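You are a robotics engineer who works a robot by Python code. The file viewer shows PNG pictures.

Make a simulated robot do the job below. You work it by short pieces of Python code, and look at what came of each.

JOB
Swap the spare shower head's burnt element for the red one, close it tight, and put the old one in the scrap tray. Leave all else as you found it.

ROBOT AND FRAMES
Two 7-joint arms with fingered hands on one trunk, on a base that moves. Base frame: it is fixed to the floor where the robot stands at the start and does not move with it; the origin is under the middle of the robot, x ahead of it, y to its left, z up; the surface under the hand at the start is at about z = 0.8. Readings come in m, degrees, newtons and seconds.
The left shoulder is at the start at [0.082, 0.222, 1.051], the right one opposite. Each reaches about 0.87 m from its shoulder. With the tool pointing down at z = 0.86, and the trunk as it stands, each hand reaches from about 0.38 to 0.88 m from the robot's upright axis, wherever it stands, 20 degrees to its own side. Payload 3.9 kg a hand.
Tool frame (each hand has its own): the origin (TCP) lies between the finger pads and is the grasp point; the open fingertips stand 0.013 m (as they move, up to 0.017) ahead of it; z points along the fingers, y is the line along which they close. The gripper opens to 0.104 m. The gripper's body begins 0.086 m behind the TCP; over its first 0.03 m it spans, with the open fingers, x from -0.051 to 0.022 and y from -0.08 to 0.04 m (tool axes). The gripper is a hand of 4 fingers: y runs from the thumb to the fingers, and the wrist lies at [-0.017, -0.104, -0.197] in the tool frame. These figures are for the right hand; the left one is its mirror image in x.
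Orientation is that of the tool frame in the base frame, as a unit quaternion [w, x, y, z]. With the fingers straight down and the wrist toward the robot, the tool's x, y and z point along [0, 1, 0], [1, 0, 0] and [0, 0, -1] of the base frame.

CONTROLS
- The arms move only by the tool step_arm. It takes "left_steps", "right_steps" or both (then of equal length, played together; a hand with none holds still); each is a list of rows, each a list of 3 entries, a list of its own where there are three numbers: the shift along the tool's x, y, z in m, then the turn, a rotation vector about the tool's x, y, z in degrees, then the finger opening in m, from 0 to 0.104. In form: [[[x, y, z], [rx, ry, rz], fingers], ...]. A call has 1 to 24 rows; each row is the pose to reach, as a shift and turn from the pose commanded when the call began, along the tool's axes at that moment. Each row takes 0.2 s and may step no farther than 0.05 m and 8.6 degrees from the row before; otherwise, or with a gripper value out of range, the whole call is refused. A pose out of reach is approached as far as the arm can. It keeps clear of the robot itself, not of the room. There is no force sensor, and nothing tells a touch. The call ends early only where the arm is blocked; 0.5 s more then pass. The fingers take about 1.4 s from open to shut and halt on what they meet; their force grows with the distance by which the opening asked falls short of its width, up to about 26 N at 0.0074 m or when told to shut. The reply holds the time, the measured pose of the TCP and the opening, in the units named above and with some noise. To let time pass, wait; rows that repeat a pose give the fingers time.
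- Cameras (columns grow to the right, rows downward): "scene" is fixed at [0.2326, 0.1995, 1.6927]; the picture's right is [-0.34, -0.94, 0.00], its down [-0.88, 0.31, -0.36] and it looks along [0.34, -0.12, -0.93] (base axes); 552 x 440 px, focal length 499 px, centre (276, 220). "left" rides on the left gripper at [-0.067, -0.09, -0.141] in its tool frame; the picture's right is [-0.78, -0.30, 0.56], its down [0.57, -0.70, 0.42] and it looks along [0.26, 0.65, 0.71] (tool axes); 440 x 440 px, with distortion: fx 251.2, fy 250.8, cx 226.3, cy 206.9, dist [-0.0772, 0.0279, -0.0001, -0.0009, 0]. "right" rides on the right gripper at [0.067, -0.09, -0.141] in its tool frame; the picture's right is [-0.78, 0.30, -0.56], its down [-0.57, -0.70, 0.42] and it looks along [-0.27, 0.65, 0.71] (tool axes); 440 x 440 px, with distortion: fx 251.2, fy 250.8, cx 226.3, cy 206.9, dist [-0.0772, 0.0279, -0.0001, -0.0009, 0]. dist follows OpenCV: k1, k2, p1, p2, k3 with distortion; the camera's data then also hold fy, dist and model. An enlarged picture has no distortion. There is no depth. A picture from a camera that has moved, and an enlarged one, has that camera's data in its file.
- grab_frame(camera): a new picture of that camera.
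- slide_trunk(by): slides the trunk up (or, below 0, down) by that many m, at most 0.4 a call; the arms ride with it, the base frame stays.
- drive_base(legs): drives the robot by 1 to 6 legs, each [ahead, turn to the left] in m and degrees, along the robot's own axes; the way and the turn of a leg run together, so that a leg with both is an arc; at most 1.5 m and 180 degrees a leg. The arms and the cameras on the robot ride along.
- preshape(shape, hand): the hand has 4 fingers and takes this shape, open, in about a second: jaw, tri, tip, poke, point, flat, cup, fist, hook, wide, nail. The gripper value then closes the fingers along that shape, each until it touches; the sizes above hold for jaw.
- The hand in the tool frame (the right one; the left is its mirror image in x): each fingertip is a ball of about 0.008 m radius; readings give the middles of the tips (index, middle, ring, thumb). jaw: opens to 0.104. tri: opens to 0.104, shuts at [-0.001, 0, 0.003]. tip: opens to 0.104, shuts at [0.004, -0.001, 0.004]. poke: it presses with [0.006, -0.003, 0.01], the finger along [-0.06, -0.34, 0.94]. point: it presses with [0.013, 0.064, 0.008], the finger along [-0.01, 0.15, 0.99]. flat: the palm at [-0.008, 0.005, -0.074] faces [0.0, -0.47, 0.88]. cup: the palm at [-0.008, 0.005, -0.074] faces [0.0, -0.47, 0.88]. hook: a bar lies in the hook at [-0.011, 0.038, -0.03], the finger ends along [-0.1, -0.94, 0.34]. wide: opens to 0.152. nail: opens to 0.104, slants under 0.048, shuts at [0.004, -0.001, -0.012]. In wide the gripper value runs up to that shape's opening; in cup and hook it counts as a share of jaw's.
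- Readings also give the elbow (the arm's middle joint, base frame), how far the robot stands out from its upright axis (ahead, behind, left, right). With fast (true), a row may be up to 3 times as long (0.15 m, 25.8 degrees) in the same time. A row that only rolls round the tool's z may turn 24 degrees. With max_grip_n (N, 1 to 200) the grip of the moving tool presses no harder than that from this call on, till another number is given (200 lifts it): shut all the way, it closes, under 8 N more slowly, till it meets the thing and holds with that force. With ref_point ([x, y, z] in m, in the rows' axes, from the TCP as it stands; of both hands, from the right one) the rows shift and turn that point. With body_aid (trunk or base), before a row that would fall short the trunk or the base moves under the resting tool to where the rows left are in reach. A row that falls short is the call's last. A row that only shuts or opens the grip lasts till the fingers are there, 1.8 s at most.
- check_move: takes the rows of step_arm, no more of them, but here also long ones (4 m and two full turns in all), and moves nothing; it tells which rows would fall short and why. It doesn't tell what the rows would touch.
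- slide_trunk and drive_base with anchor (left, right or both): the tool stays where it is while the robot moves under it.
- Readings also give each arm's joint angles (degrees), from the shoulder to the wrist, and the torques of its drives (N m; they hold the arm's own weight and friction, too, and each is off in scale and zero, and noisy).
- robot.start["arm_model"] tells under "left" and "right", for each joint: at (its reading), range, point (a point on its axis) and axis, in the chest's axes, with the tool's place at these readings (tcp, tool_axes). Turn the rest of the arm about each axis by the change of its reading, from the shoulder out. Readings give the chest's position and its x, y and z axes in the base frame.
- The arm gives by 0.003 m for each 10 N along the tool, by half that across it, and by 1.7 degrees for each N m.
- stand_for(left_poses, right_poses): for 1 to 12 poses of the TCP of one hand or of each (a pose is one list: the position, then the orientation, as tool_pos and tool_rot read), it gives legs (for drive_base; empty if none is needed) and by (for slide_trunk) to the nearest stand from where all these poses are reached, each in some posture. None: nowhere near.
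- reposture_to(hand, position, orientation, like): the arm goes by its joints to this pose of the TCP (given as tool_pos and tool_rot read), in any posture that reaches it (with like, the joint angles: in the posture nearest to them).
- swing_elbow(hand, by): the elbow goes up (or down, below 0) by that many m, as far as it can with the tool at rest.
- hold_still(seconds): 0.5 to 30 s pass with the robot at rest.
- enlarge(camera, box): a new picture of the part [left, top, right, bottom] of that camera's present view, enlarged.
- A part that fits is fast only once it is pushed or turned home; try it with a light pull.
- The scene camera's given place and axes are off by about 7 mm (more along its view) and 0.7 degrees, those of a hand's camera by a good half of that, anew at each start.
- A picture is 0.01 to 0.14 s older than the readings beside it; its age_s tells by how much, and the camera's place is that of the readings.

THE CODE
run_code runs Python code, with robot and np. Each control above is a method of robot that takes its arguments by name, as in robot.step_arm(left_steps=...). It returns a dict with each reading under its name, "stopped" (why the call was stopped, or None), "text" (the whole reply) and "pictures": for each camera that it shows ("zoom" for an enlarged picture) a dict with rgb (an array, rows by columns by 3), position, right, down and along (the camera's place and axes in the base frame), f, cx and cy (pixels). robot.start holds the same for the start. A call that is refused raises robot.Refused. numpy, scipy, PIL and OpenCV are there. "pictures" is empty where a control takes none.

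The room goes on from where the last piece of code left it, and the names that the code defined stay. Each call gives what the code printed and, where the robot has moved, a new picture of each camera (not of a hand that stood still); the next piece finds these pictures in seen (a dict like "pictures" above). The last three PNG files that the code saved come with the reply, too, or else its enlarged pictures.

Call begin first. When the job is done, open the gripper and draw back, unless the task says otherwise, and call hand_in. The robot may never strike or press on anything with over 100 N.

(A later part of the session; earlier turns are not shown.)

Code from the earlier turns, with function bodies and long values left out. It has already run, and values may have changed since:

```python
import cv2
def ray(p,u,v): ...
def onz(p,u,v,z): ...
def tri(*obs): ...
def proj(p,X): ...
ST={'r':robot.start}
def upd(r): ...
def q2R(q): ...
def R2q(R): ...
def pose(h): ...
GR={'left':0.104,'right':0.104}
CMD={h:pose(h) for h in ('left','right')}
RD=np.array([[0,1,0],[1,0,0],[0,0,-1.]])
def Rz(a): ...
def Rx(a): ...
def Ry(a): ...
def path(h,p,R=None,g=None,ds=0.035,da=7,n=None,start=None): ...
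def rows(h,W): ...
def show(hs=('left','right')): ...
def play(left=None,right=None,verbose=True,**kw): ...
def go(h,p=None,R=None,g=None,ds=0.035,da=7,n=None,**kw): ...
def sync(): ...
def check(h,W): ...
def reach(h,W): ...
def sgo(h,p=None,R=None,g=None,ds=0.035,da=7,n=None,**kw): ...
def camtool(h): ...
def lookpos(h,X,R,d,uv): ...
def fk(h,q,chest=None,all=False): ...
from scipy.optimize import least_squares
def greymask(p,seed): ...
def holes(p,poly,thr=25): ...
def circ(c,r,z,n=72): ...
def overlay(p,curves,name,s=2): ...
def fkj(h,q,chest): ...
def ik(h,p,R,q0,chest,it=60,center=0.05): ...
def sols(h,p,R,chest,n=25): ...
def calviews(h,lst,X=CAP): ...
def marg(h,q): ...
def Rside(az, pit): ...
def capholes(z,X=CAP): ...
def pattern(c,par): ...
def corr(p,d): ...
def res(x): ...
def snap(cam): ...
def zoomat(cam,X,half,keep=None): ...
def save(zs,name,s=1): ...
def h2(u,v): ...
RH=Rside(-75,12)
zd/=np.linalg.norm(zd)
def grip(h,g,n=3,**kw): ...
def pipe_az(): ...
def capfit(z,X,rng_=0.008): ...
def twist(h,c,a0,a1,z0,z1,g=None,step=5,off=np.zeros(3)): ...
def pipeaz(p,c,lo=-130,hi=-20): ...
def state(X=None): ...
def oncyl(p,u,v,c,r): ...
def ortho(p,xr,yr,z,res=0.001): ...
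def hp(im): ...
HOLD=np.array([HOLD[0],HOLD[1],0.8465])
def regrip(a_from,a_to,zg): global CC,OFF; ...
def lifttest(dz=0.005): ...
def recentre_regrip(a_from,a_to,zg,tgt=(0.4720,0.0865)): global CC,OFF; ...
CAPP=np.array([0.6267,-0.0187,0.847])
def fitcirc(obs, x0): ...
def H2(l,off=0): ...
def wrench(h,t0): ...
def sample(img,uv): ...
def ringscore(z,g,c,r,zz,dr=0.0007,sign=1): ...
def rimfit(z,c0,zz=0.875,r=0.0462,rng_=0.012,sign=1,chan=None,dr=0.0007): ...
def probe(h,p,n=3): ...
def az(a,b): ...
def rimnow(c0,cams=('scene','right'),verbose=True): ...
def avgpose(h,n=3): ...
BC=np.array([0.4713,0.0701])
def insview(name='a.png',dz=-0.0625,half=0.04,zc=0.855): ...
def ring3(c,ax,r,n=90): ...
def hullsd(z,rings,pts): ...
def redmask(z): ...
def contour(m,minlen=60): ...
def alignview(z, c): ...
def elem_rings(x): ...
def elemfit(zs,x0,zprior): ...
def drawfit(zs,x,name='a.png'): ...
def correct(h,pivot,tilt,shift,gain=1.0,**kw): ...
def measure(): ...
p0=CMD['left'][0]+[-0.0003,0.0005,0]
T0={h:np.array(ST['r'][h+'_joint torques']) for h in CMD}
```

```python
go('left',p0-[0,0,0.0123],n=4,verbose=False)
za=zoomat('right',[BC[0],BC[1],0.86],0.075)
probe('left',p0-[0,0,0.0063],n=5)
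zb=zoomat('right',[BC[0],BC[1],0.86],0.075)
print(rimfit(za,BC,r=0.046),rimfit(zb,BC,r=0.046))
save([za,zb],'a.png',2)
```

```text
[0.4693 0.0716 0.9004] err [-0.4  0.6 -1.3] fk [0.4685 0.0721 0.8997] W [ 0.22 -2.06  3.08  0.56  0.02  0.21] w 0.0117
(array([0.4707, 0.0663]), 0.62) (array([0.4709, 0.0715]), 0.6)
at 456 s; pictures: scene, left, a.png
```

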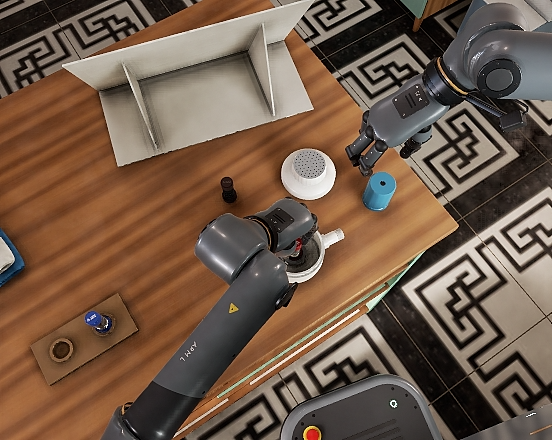

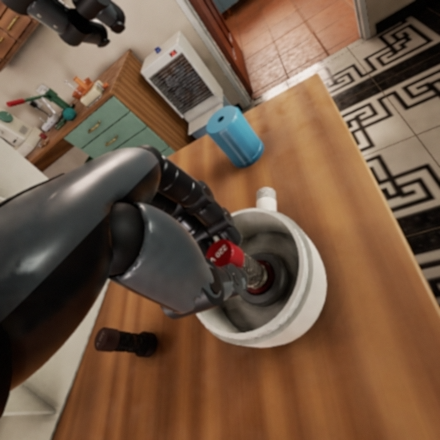

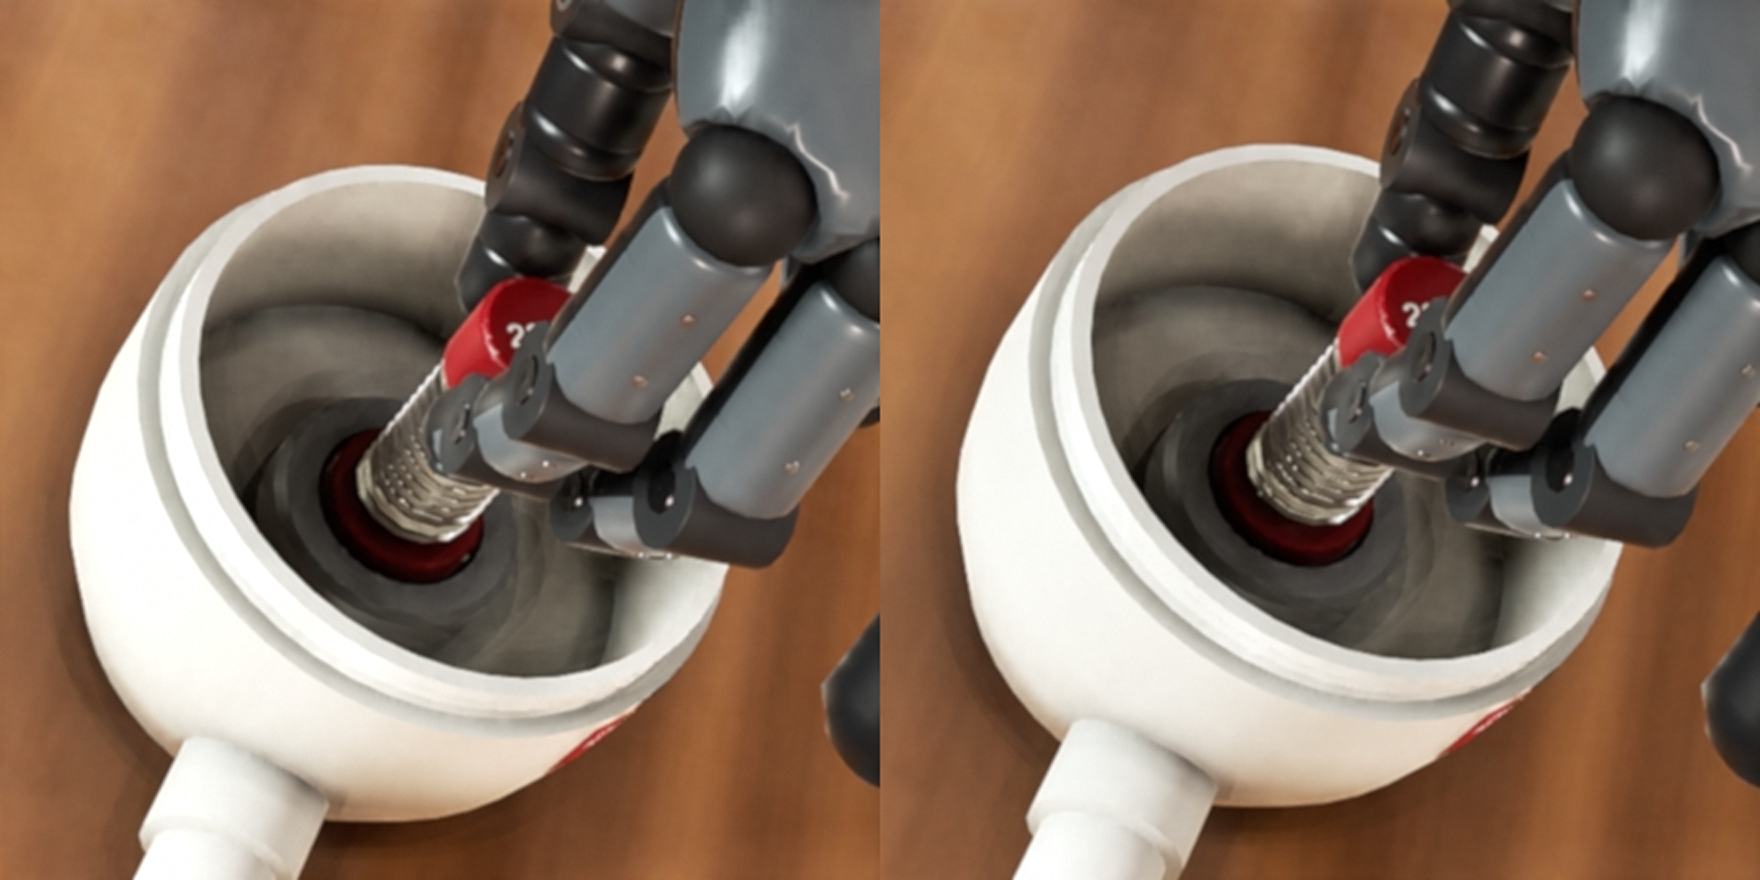

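```python
go('left',p0-[0,0,0.0125],n=5,verbose=False)
probe('left',p0-[0,0,0.0175],n=4)
go('left',p0-[0,0,0.0128],n=3,verbose=False)
grip('left',0.022,n=3);grip('left',0.05,n=3)
sgo('left',CMD['left'][0]+[0,0,0.04],ds=0.01,verbose=False)
sgo('left',[0.47,0.10,1.0],ds=0.025,verbose=False)
sgo('left',[0.50,0.27,1.05],Rz(-60)@RD)
BC=rimnow(BC,('scene','left','right'))
NV=[zoomat(c,[BC[0],BC[1],0.87],0.06) for c in ('scene','left','right')]
top=np.r_[BC,0.902]
cv_=[circ(top,0.011,0.901),circ(top,0.046,0.875)]
save([overlay(alignview(z,BC),cv_,'a.png',s=1.5) for z in NV],'a.png')
```

```text
[0.4693 0.0716 0.8892] err [-1.   0.9  4.9] fk [0.4683 0.0712 0.8938] W [  0.65  -3.05 -11.39   0.17  -0.19   0.23] w 0.0118
left asked 0.022 width 0.0214 [[-0.0082, 0.0178, 0.0034], [0.0111, 0.0186, 0.0037], [0.0298, -0.0069, -0.0552], [0.0, -0.0203, 0.003]]
left asked 0.05 width 0.0475 [[-0.0106, 0.0319, 0.0046], [0.0109, 0.0333, 0.0045], [0.0295, -0.0075, -0.0542], [0.0001, -0.0326, 0.0032]]
left pos [0.4986 0.2709 1.0488] err mm [-1.4  0.9 -1.2] rot err [-0.   0.  -0.2] grip 0.0475 
   q [16.5, 71.0, 0.9, 121.0, 97.1, -79.2, -21.6] tau [10.07, 9.71, 8.6, 1.41, -0.42, 0.43, 0.17] elbow [0.1537, 0.4927, 1.1281]
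scene [0.4701 0.0703] 0.82; left [0.4697 0.0703] 0.76; right [0.4703 0.0669] 0.76;
at 467 s; pictures: scene, left
```

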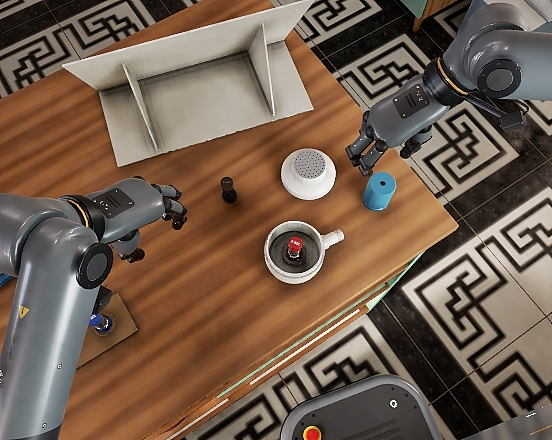

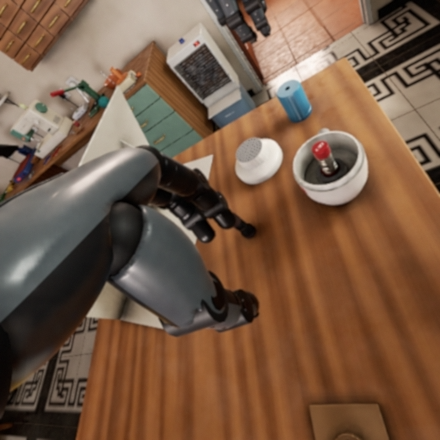

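```python
BC=np.array([0.4701,0.0700])
def holepix(z,X,rad=0.012):
    g=cv2.GaussianBlur(z['rgb'],(0,0),1).astype(float)
    m=np.zeros(g.shape[:2],np.uint8);cv2.fillPoly(m,[np.int32(proj(z,circ(X,rad,X[2])))],1)
    b=g[...,2];thr=0.6*np.median(b[m>0])
    n,lab,st,ce=cv2.connectedComponentsWithStats(((b<thr)&(m>0)).astype(np.uint8))
    i=1+st[1:,4].argmax();ys,xs=np.nonzero(lab==i)
    hull=cv2.convexHull(np.stack([xs,ys],1).astype(np.float32));M=cv2.moments(hull)
    return M['m10']/M['m00'],M['m01']/M['m00']
X=np.array([0.529,-0.126,0.8715])
sgo('right',[0.53,-0.125,0.94],Rz(90)@RD,g=0.074);upd(robot.hold_still(seconds=0.6))
zs=[zoomat(c,X,0.045) for c in ('right','left')]
ob=[(z,*holepix(z,X)) for z in zs];print([onz(*o,X[2]) for o in ob],tri(*ob))
c=onz(*ob[0],X[2])
cv_=[circ(c,0.023,X[2]),circ(c,0.026,0.80),circ(c,0.0045,X[2])]
save([overlay(z,cv_,'a.png') for z in zs],'a.png')
```

```text
right pos [ 0.5291 -0.1244  0.9395] err mm [-0.9  0.6 -0.5] rot err [ 0.1 -0.1  0. ] grip 0.0736 
   q [83.2, 70.7, -89.2, 107.3, 125.9, -46.5, -54.1] tau [16.94, 5.08, 8.94, -1.14, -0.29, 0.49, 0.09] elbow [0.2825, -0.4308, 1.261]
[array([ 0.5333, -0.1256,  0.8715]), array([ 0.532 , -0.1244,  0.8715])] (array([ 0.5329, -0.1255,  0.8709]), [0.0006, 0.0006])
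at 469 s; pictures: scene, right, a.png
```

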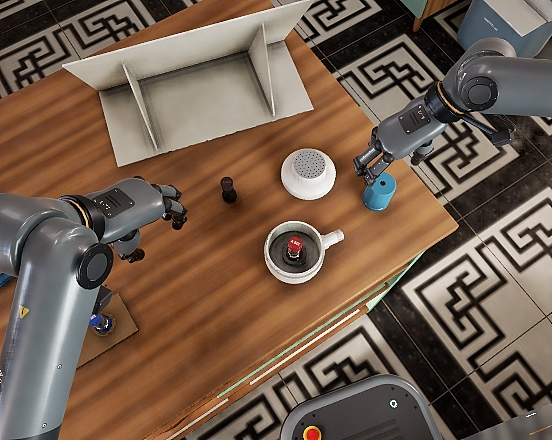

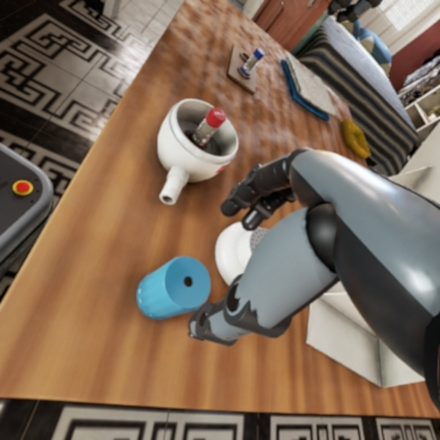

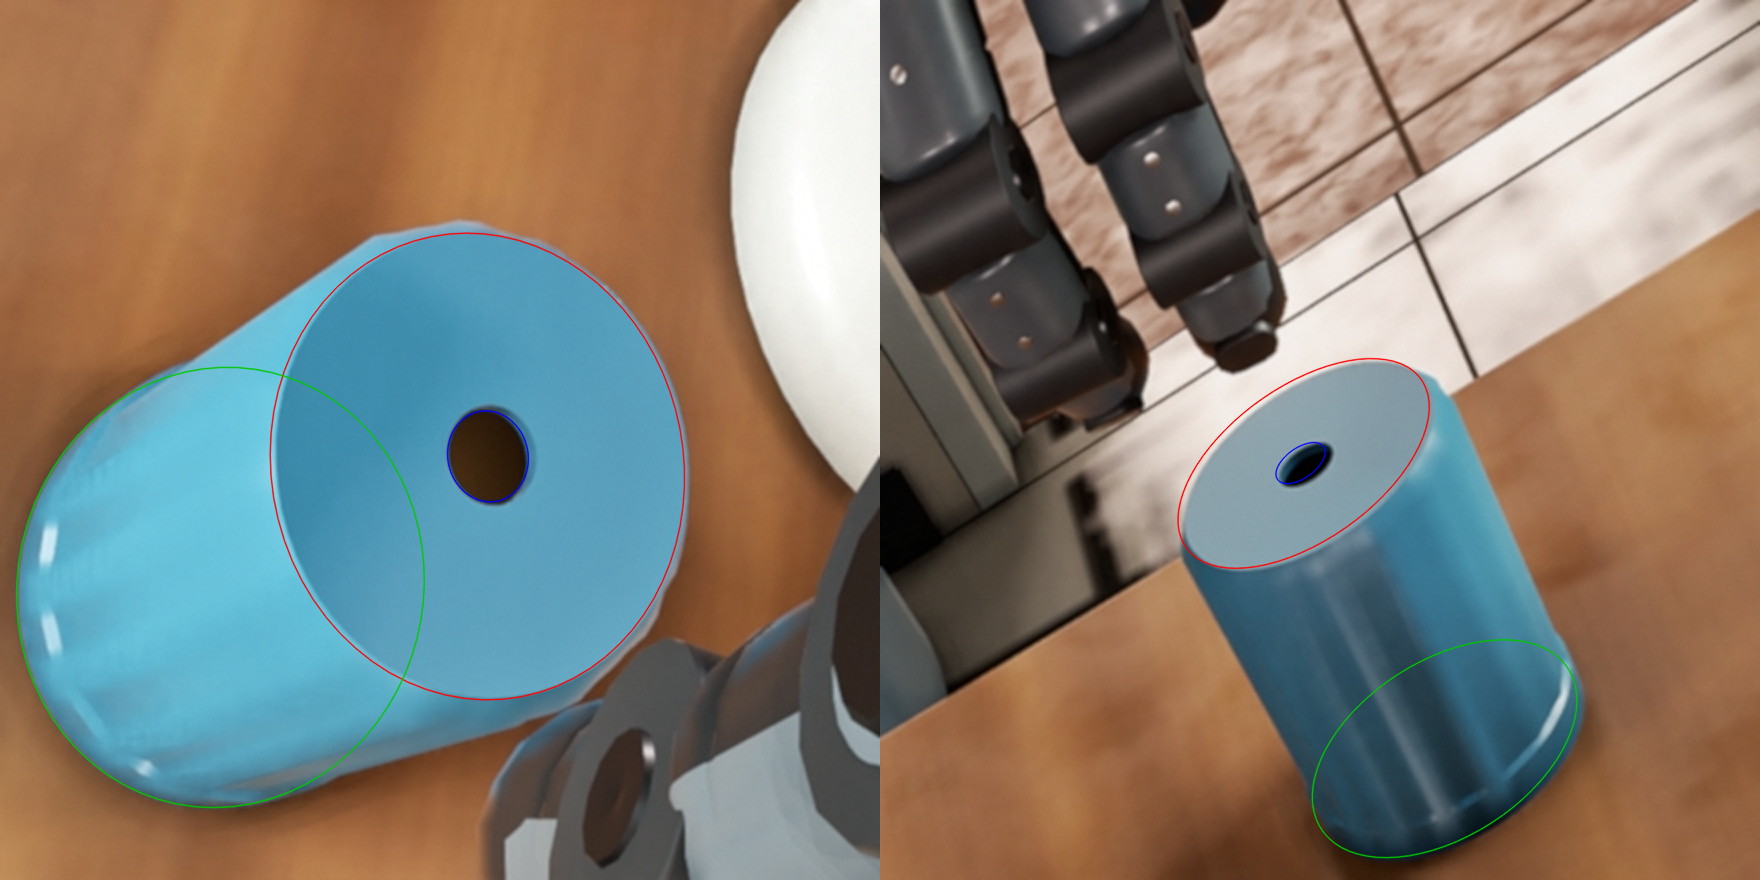

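```python
tgt=np.array([0.5330,-0.1255,0.861])
sgo('right',tgt+[0,0,0.03],ds=0.012,verbose=False)
sgo('right',tgt,ds=0.006,verbose=False)
for g in (0.058,0.05,0.035): grip('right',g)
sgo('right',tgt+[0,0,0.02],ds=0.005,verbose=False)
sgo('right',tgt+[0,0,0.135],ds=0.02,verbose=False)
sgo('left',[0.47,0.25,0.99],Rz(-45)@RD,verbose=False)
sgo('right',[BC[0],BC[1],0.996],ds=0.02,verbose=False)
sgo('right',[BC[0],BC[1],0.972],ds=0.008);upd(robot.hold_still(seconds=0.6))
def bluemask(z):
    im=cv2.GaussianBlur(z['rgb'],(0,0),0.8).astype(float)
    m=((im[...,2]>1.25*im[...,0]+6)&(im[...,1]>1.15*im[...,0]+3)).astype(np.uint8)
    return cv2.morphologyEx(m,cv2.MORPH_OPEN,np.ones((3,3),np.uint8))
def cup_rings(x):
    F=x[:3];ax=np.array([x[3],x[4],1]);ax/=np.linalg.norm(ax)
    return [ring3(F,ax,0.026),ring3(F+0.007*ax,ax,0.026)],[ring3(F,ax,0.0252),ring3(F+0.067*ax,ax,0.0252),ring3(F+0.071*ax,ax,0.023)]
def shapefit(zs,x0,zprior,mask,rings):
    PT_=[contour(mask(z))[::2] for z in zs]
    x=np.array(x0,float)
    def sd(x):
        parts=rings(x);out=[]
        for z,P in zip(zs,PT_):
            mm=np.linalg.norm(x[:3]-z['position'])/z['f']*1000
            out.append((np.min([hullsd(z,r,P) for r in parts],0)+0.5)*mm)
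        return np.concatenate(out)
    for fs in (1.5,0.7,0.3):
        d0=sd(x);keep=(d0<4*fs)&(d0>-2*fs)
        s=least_squares(lambda x:np.r_[sd(x)[keep],(x[2]-zprior)*1000*3],x,loss='cauchy',f_scale=fs,x_scale=[.001]*3+[.02]*2,jac='3-point');x=s.x
    return x,int(keep.sum())
def cupmeasure(half=0.075):
    p,R=pose('right');F=p+R@[0,0,0.061]
    zs=[alignview(zoomat(c,[BC[0],BC[1],F[2]*0.5+0.45],half),BC) for c in ('left','right')]
    x,n=shapefit(zs,[F[0],F[1],F[2],0,0],F[2],bluemask,cup_rings);print(x,n,'foot-socket mm',(x[:2]-BC)*1000,'tilt deg',np.degrees(x[3:]),'expected z',F[2])
    a,b=cup_rings(x)
    save([overlay(z,[a[0],b[1],b[2],circ(BC,0.046,0.875),circ(BC,0.0215,0.845)],'a.png') for z in zs],'a.png');return x
x=cupmeasure(0.085)
```

```text
right asked 0.058 width 0.0576 [[0.0096, 0.0366, 0.0043], [-0.0104, 0.0363, 0.0037], [-0.0298, -0.0066, -0.054], [-0.0006, -0.0377, 0.0038]]
right asked 0.05 width 0.0508 [[0.0097, 0.0332, 0.0038], [-0.0105, 0.0335, 0.0041], [-0.0298, -0.0066, -0.054], [-0.0002, -0.0338, 0.0029]]
right asked 0.035 width 0.0396 [[0.0079, 0.029, 0.0037], [-0.0117, 0.0304, 0.004], [-0.03, -0.0066, -0.0625], [0.0006, -0.0288, 0.0026]]
right pos [0.4689 0.0686 0.9716] err mm [-1.2 -1.4 -0.4] rot err [ 0.1 -0.   0. ] grip 0.0407 
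   q [100.3, 50.1, -97.2, 114.9, 110.9, -31.8, -16.9] tau [16.89, 4.34, 8.94, -2.09, -0.65, 0.75, 0.07] elbow [0.3447, -0.3296, 1.3014]
[ 0.4721  0.0695  0.9102 -0.0125 -0.0137] 292 foot-socket mm [ 2.0349 -0.5136] tilt deg [-0.7164 -0.7849] expected z 0.910800121999878
at 485 s; pictures: scene, right, left, a.png
```

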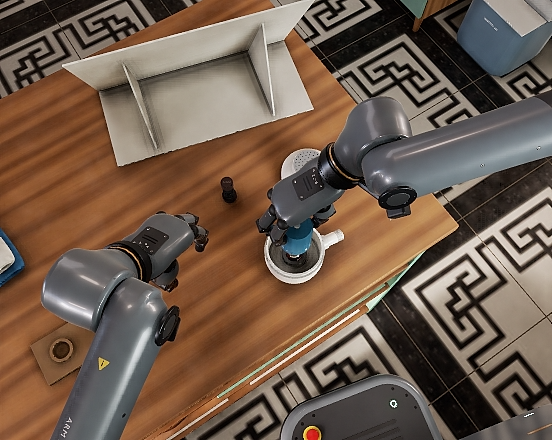

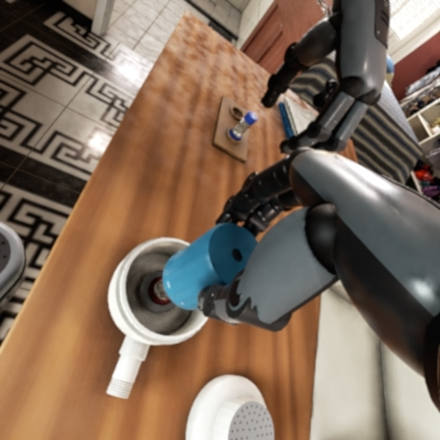

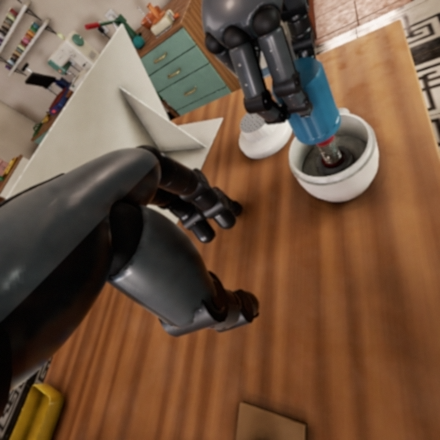

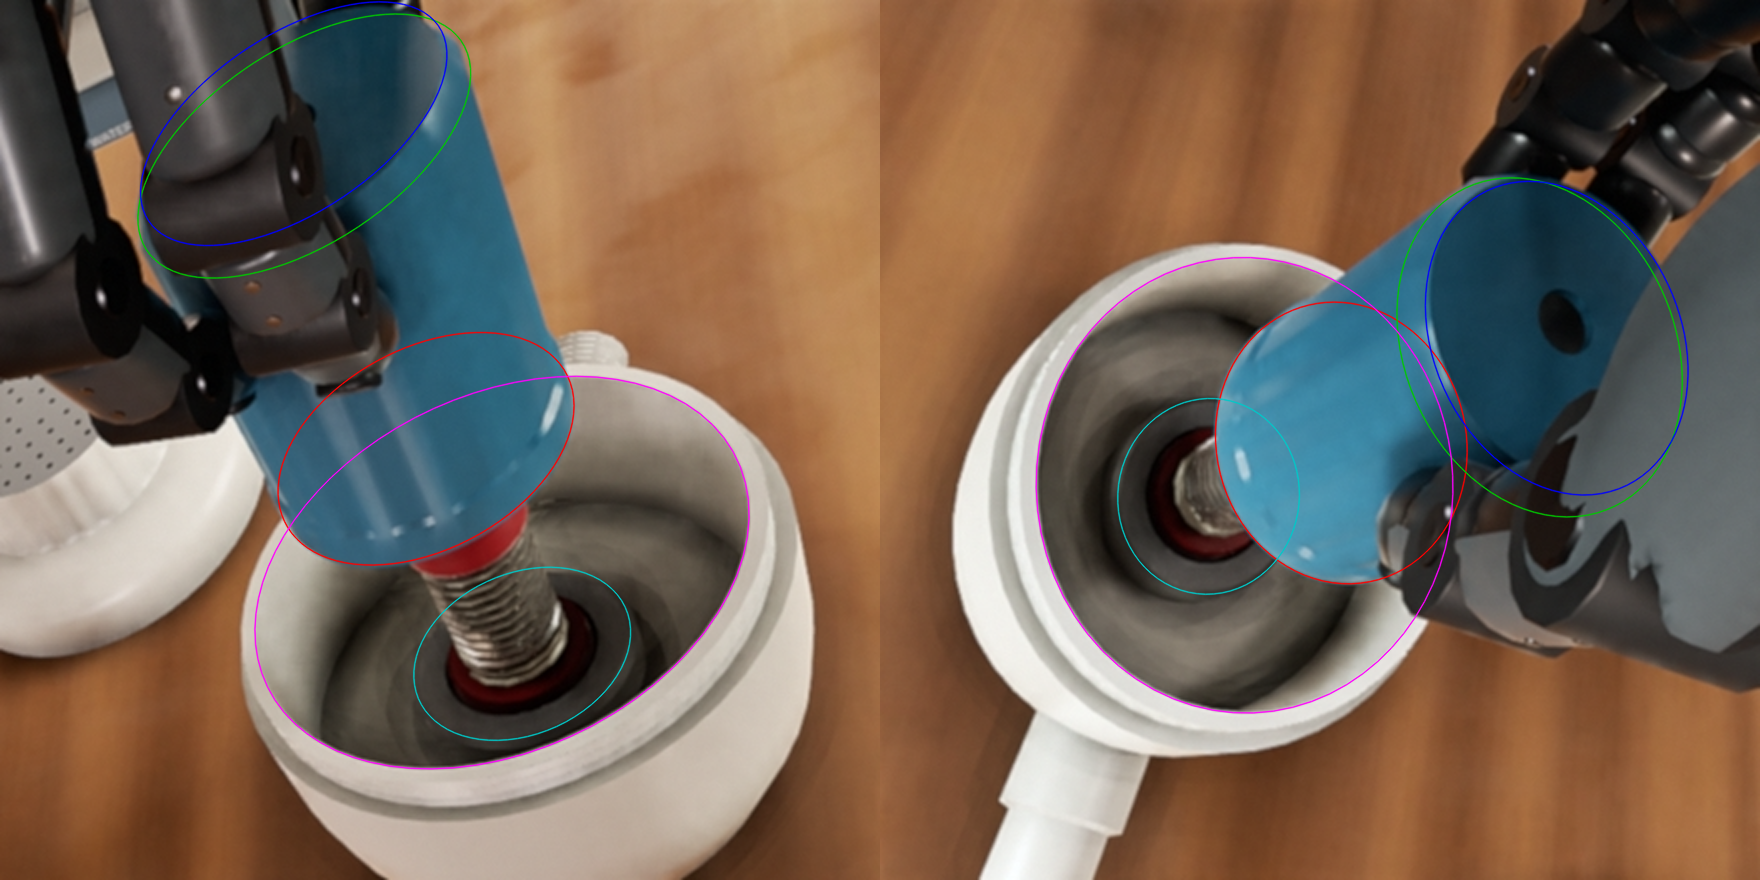

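```python
correct('right',x[:3],x[3:],np.r_[BC-x[:2],0],0.7)
sgo('right',CMD['right'][0]+[0,0,0.8495-x[2]],ds=0.006);upd(robot.hold_still(seconds=0.6))
x=cupmeasure(0.07)
```

```text
right pos [0.469  0.0694 0.9104] err mm [ 0.4 -1.7 -0.9] rot err [-0.1  0.1 -0.1] grip 0.0403 
   q [96.4, 45.2, -102.2, 112.0, 105.0, -26.6, -15.6] tau [16.9, 3.83, 9.01, -1.67, -0.65, 0.72, 0.07] elbow [0.3568, -0.3158, 1.2762]
[ 0.4705  0.0698  0.8507 -0.0207  0.0168] 273 foot-socket mm [ 0.3525 -0.1605] tilt deg [-1.1875  0.9644] expected z 0.8497074415386245
at 489 s; pictures: scene, right, a.png
```

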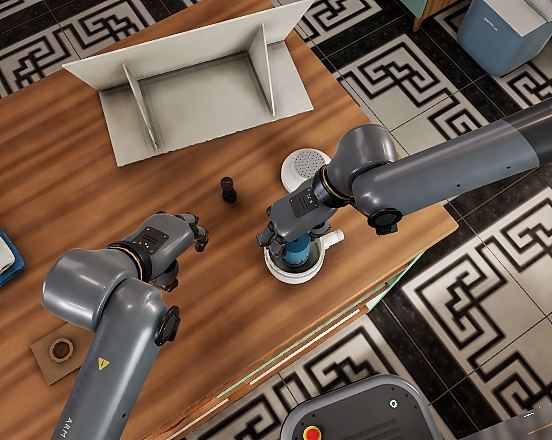

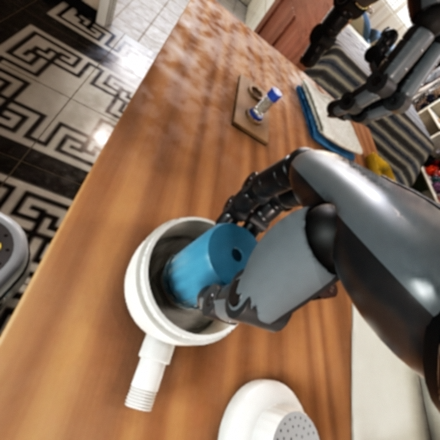

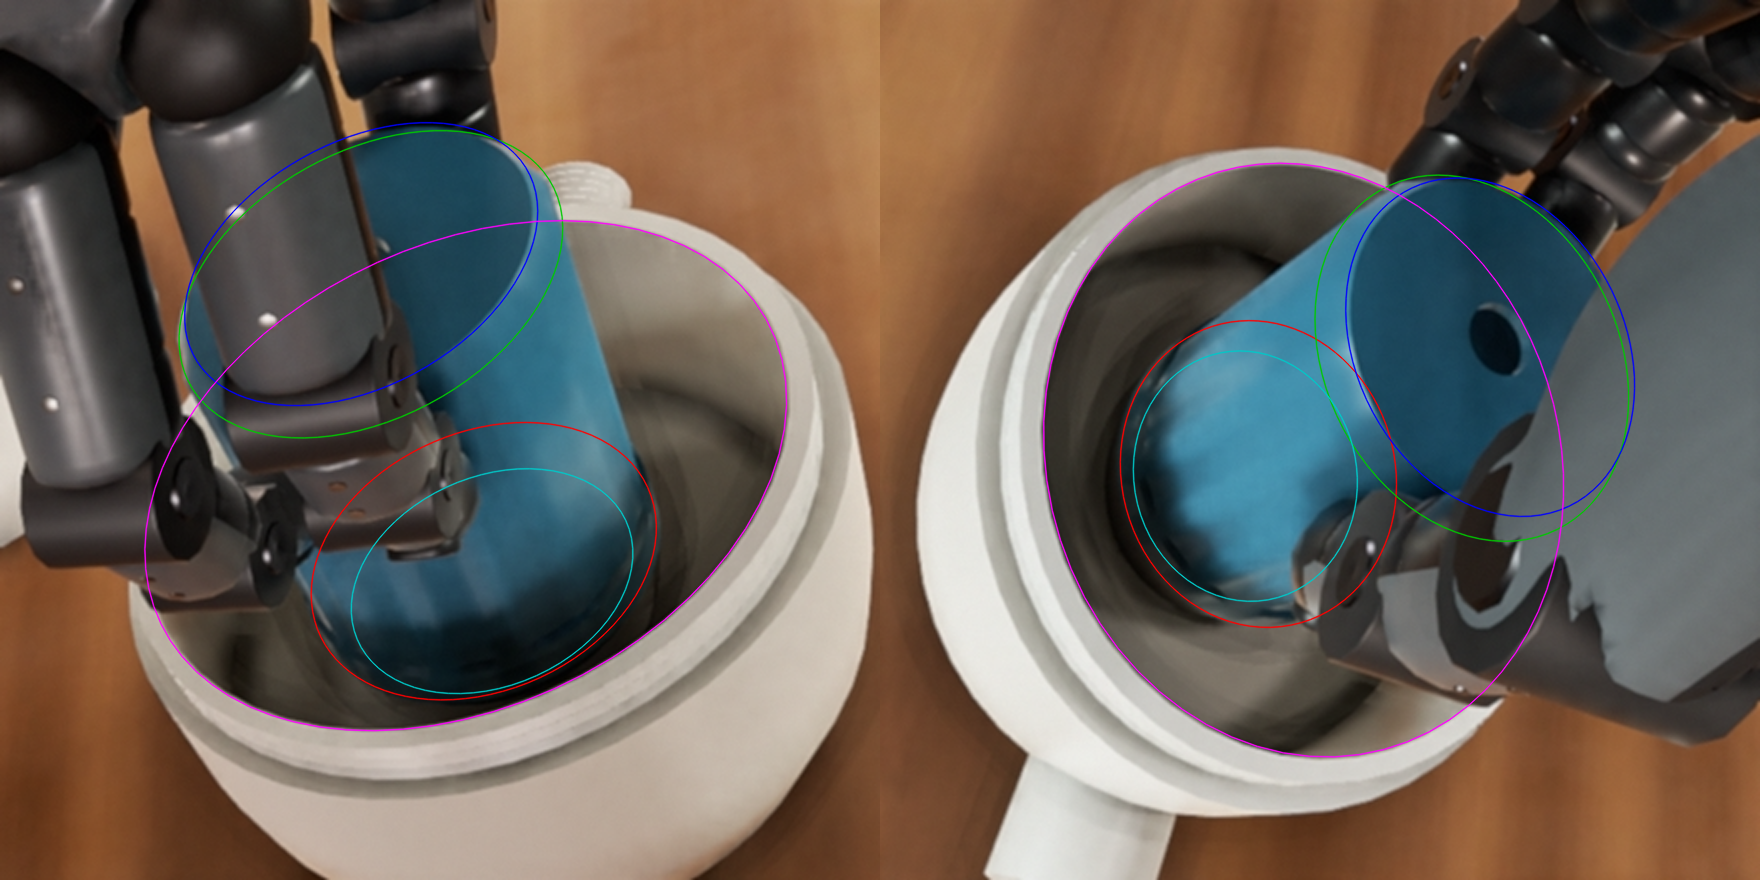

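```python
p0=CMD['right'][0].copy();p0[:2]+=[-0.0003,0]
T0={h:np.array(ST['r'][h+'_joint torques']) for h in CMD}
for z in (0.908,0.905,0.903,0.901,0.899,0.897,0.895,0.893,0.891,0.889,0.887):
    probe('right',[p0[0],p0[1],z],n=3)
    F=wrench('right',T0['right'])[2]
    if F<-18 or (z>0.8975 and F<-8): break
x=cupmeasure(0.07)
```

```text
[0.4683 0.0711 0.908 ] err [-0.   0.9 -1.3] fk [0.4678 0.0712 0.9071] W [-1.09 -1.13  1.17  0.13 -0.15 -0.08] w 0.0403
[0.4683 0.0711 0.905 ] err [-0.4  0.9 -0.2] fk [0.4678 0.0717 0.905 ] W [ 0.52  1.32 -2.27 -0.01 -0.12 -0.12] w 0.0403
[0.4683 0.0711 0.903 ] err [ 0.4  1.  -0.8] fk [0.4675 0.0705 0.9013] W [ 0.7   1.49 -1.52 -0.14  0.01 -0.06] w 0.0403
[0.4683 0.0711 0.901 ] err [-0.  -0.4  0.8] fk [0.4679 0.0713 0.9   ] W [ 0.86  1.44 -1.85 -0.06  0.08  0.06] w 0.0403
[0.4683 0.0711 0.899 ] err [-0.4 -0.3 -0.4] fk [0.4678 0.0713 0.8992] W [ 0.37  0.51 -1.2   0.01  0.23  0.19] w 0.0403
[0.4683 0.0711 0.897 ] err [-0.9  0.5 -0.4] fk [0.4674 0.0706 0.8966] W [ 0.12  1.24 -1.67 -0.1  -0.1  -0.12] w 0.0403
[0.4683 0.0711 0.895 ] err [-0.9  0.5 -0.1] fk [0.4681 0.0701 0.8948] W [ 0.09  0.92 -2.86 -0.04  0.21  0.15] w 0.0403
[0.4683 0.0711 0.893 ] err [-0.8  0.7  1.5] fk [0.4678 0.0708 0.8945] W [-2.7   0.93 -4.97  0.13 -0.32 -0.21] w 0.0405
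[0.4683 0.0711 0.891 ] err [0.1 0.2 3.6] fk [0.4673 0.0708 0.8945] W [-2.15  0.71 -6.54  0.15 -0.14 -0.08] w 0.0405
[0.4683 0.0711 0.889 ] err [0.2 0.4 5.3] fk [0.4667 0.0711 0.8935] W [ -1.37   3.01 -11.65  -0.01  -0.21  -0.13] w 0.0405
[0.4683 0.0711 0.887 ] err [-0.1 -0.3  5.7] fk [0.4674 0.0706 0.8949] W [  0.69   3.52 -15.69  -0.12  -0.06  -0.07] w 0.0406
[ 0.4708  0.0689  0.8354 -0.0113  0.0169] 250 foot-socket mm [ 0.6892 -1.1383] tilt deg [-0.648   0.9693] expected z 0.8317009759921921
at 498 s; pictures: scene, right, a.png
```

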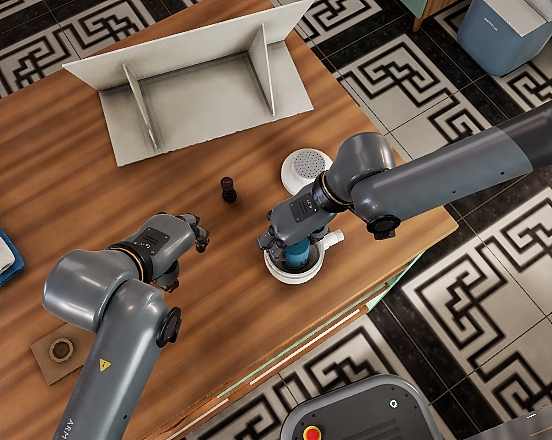

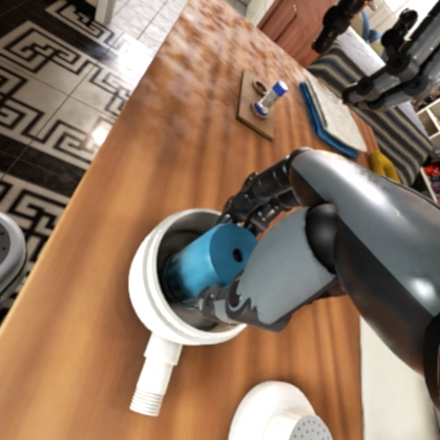

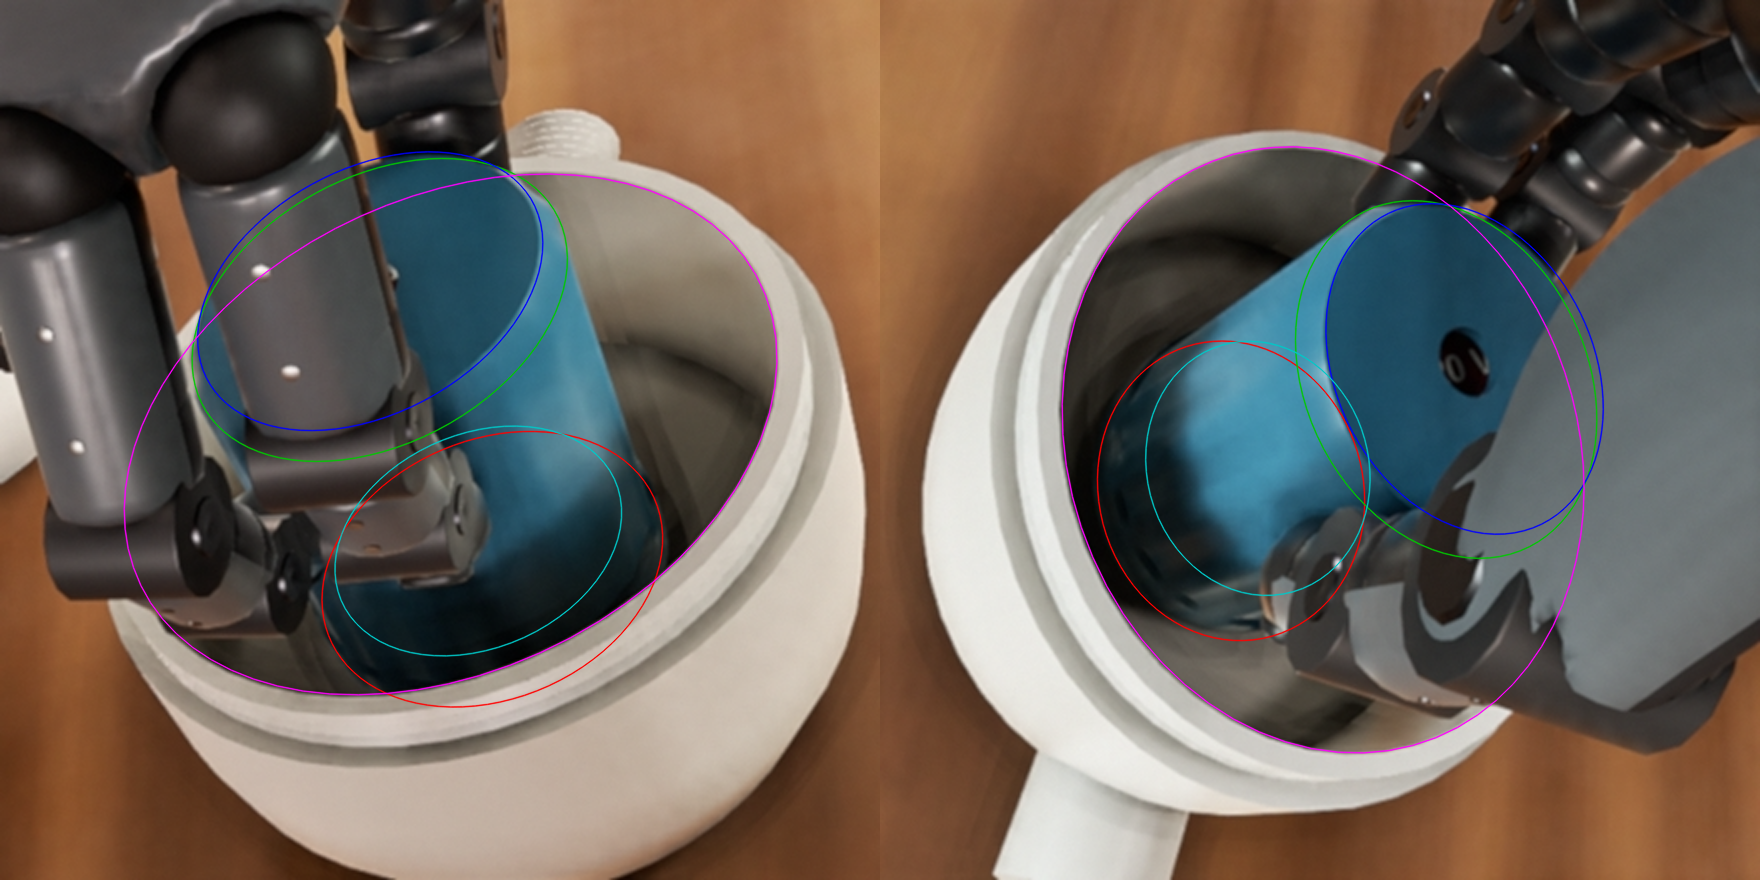

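```python
go('right',[p0[0],p0[1],0.8942],n=4,verbose=False)
za=zoomat('left',[BC[0],BC[1],0.86],0.085)
probe('right',[p0[0],p0[1],0.9005],n=5)
zb=zoomat('left',[BC[0],BC[1],0.86],0.085)
print(rimfit(za,BC,r=0.046),rimfit(zb,BC,r=0.046),pipeaz(snap('right'),BC))
save([za,zb],'a.png',2)
```

```text
[0.4683 0.0711 0.9005] err [-0.9 -1.2 -0.9] fk [0.4681 0.0688 0.8992] W [-1.42 -1.22  4.54  0.03 -0.1  -0.08] w 0.0409
(array([0.4699, 0.071 ]), 0.65) (array([0.4703, 0.0682]), 0.5) [(-85.8, np.float64(17.2)), (-85.6, np.float64(14.5))]
at 500 s; pictures: scene, right, a.png
```

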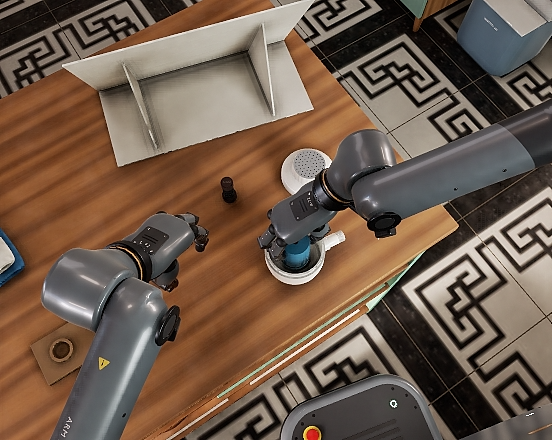

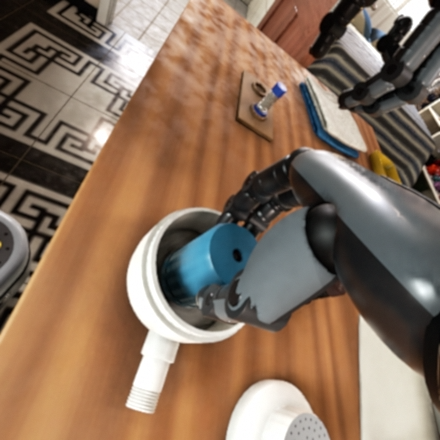

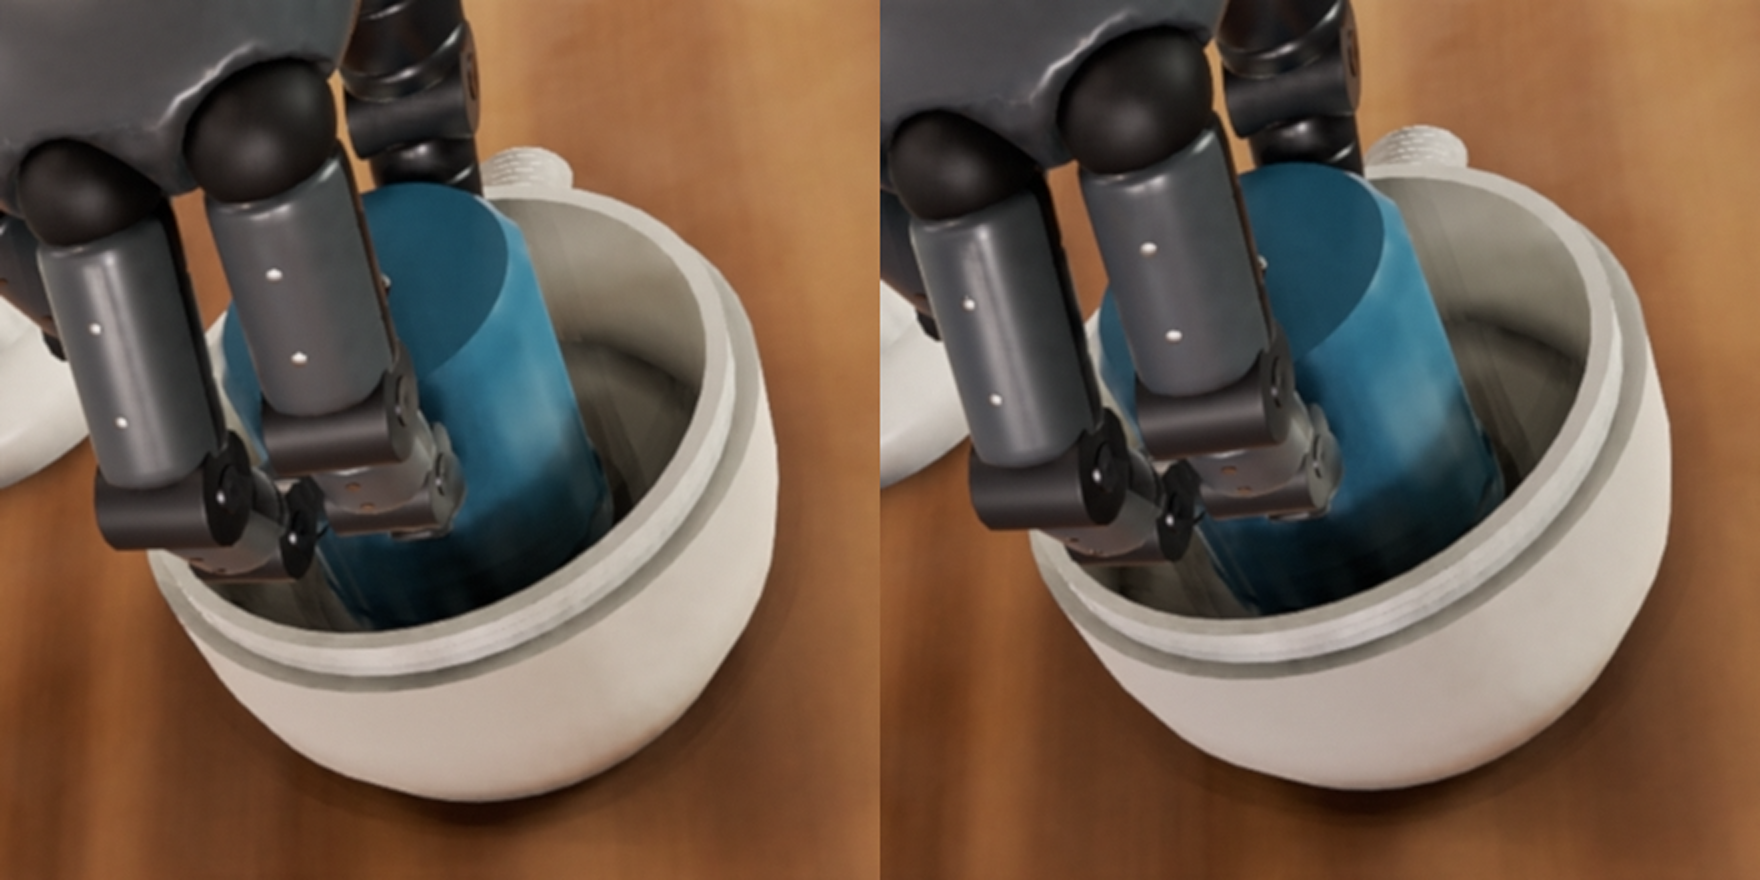

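```python
p,R=CMD['right'];sh=np.array([0.4712,0.0880])-BC
go('right',[p[0]+sh[0],p[1]+sh[1],0.8985],Rz(10)@R,n=10,verbose=False)
p=CMD['right'][0]
go('right',[p[0],p[1],0.8935],n=5,verbose=False)
T0={h:np.array(ST['r'][h+'_joint torques']) for h in CMD}
probe('right',[p[0],p[1],0.889],n=4)
go('right',[p[0],p[1],0.8935],n=3,verbose=False)
grip('right',0.052,n=3);grip('right',0.084,n=3)
sgo('right',[p[0],p[1],0.93],ds=0.01,verbose=False)
sgo('right',[p[0],p[1],0.97],ds=0.02,verbose=False)
sgo('right',[CAPP[0],CAPP[1],0.97],Rz(100)@RD,verbose=False)
sgo('right',[CAPP[0],CAPP[1],0.90],ds=0.02);upd(robot.hold_still(seconds=0.6))
BC=rimnow([0.4712,0.088],('scene','left'))
X=np.r_[BC,0.906]
zs=[zoomat(c,X-[0,0,0.02],0.06) for c in ('scene','left')];ob=[(z,*holepix(z,X)) for z in zs];print('cup top',tri(*ob),pipeaz(snap('scene'),BC))
print(capfit(zoomat('right',CAPP,0.05),CAPP))
save(zs,'a.png',1.8)
```

```text
[0.4694 0.0891 0.889 ] err [-0.6 -0.7  5.1] fk [0.4699 0.0893 0.8961] W [-0.05  0.24 -9.55 -0.05 -0.04 -0.06] w 0.0403
right asked 0.052 width 0.0526 [[0.0105, 0.0337, 0.0039], [-0.0115, 0.0342, 0.0038], [-0.0297, -0.0072, -0.055], [-0.0001, -0.0347, 0.0032]]
right asked 0.084 width 0.0848 [[0.0103, 0.0494, 0.0035], [-0.0112, 0.0499, 0.0047], [-0.0297, -0.0072, -0.055], [-0.0002, -0.051, 0.0029]]
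right pos [ 0.6251 -0.0187  0.9012] err mm [-1.6  0.   1.2] rot err [-0.2 -0.   0.1] grip 0.0849 
   q [78.9, 35.6, -79.4, 65.4, 123.8, -61.4, -67.0] tau [21.76, 5.52, 8.19, -0.34, -0.12, 0.35, 0.09] elbow [0.37, -0.2906, 1.1929]
scene [0.4702 0.0894] 0.98; left [0.4706 0.0892] 0.81; 
cup top (array([0.4704, 0.0893, 0.9058]), [0.0001, 0.0001]) [(-73.0, np.float64(16.2)), (-73.0, np.float64(14.2))]
(array([ 0.6255, -0.0194,  0.847 ]), np.float64(18.6), array([ 0.6256, -0.0193,  0.8469]), 60)
at 514 s; pictures: scene, right, a.png
```

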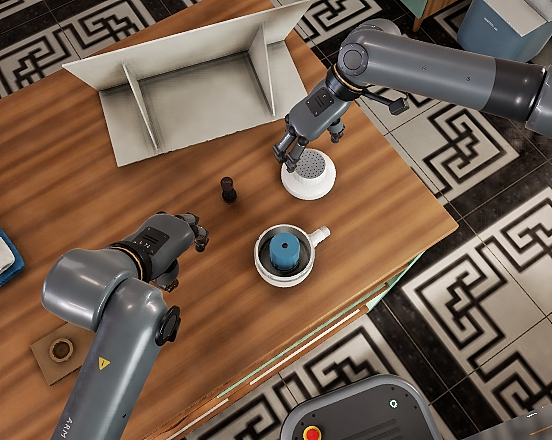

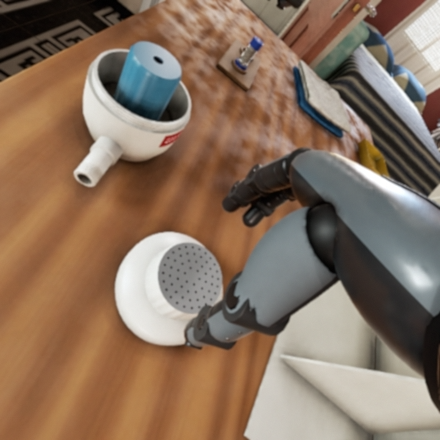

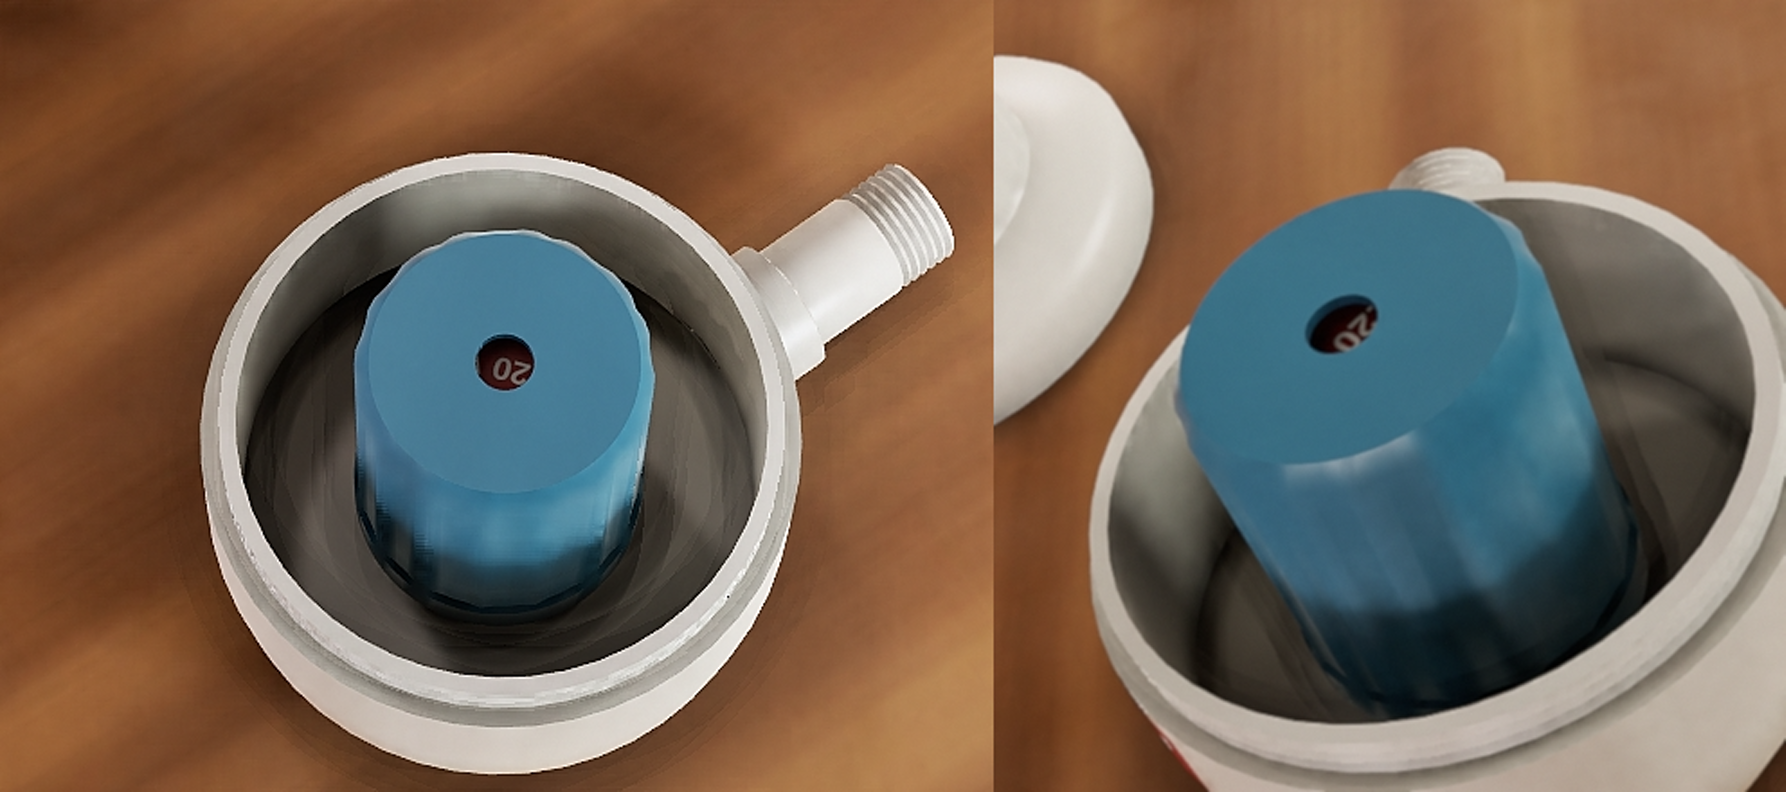

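```python
sgo('left',[0.48,0.27,1.05],Rz(-65)@RD,verbose=False)
upd(robot.preshape(shape='wide',hand='left'));GR['left']=0.152
PRE=HOLD-0.10*zd
W=path('left',PRE+[0,0,0.17],RH)
W2=W+path('left',PRE,RH,start=W[-1][:2]);W2+=path('left',HOLD,RH,start=W2[-1][:2])
assert reach('left',W2)
play(left=W)
sgo('left',PRE+[0,0,0.05],RH,ds=0.025,verbose=False)
sgo('left',PRE+[0,0,0.012],RH,ds=0.012)
```

```text
left pos [0.4414 0.1907 1.0159] err mm [-0.8 -1.2 -0.6] rot err [0.2 0.2 0.2] grip 0.1515 
   q [-32.5, 40.7, 7.5, 143.3, 78.9, -29.2, 46.8] tau [2.08, 4.29, 5.02, 6.65, -0.54, 0.86, -0.02] elbow [-0.0571, 0.4055, 1.0134]
left pos [0.4418 0.192  0.8566] err mm [-0.4  0.1 -1.9] rot err [ 0.  -0.1 -0.1] grip 0.1515 
   q [-28.8, 28.8, 0.2, 119.7, 101.7, -32.7, 5.2] tau [1.99, 3.55, 3.57, 6.92, 0.11, 0.23, 0.0] elbow [-0.0482, 0.3571, 0.9746]
at 522 s; pictures: scene, left
```

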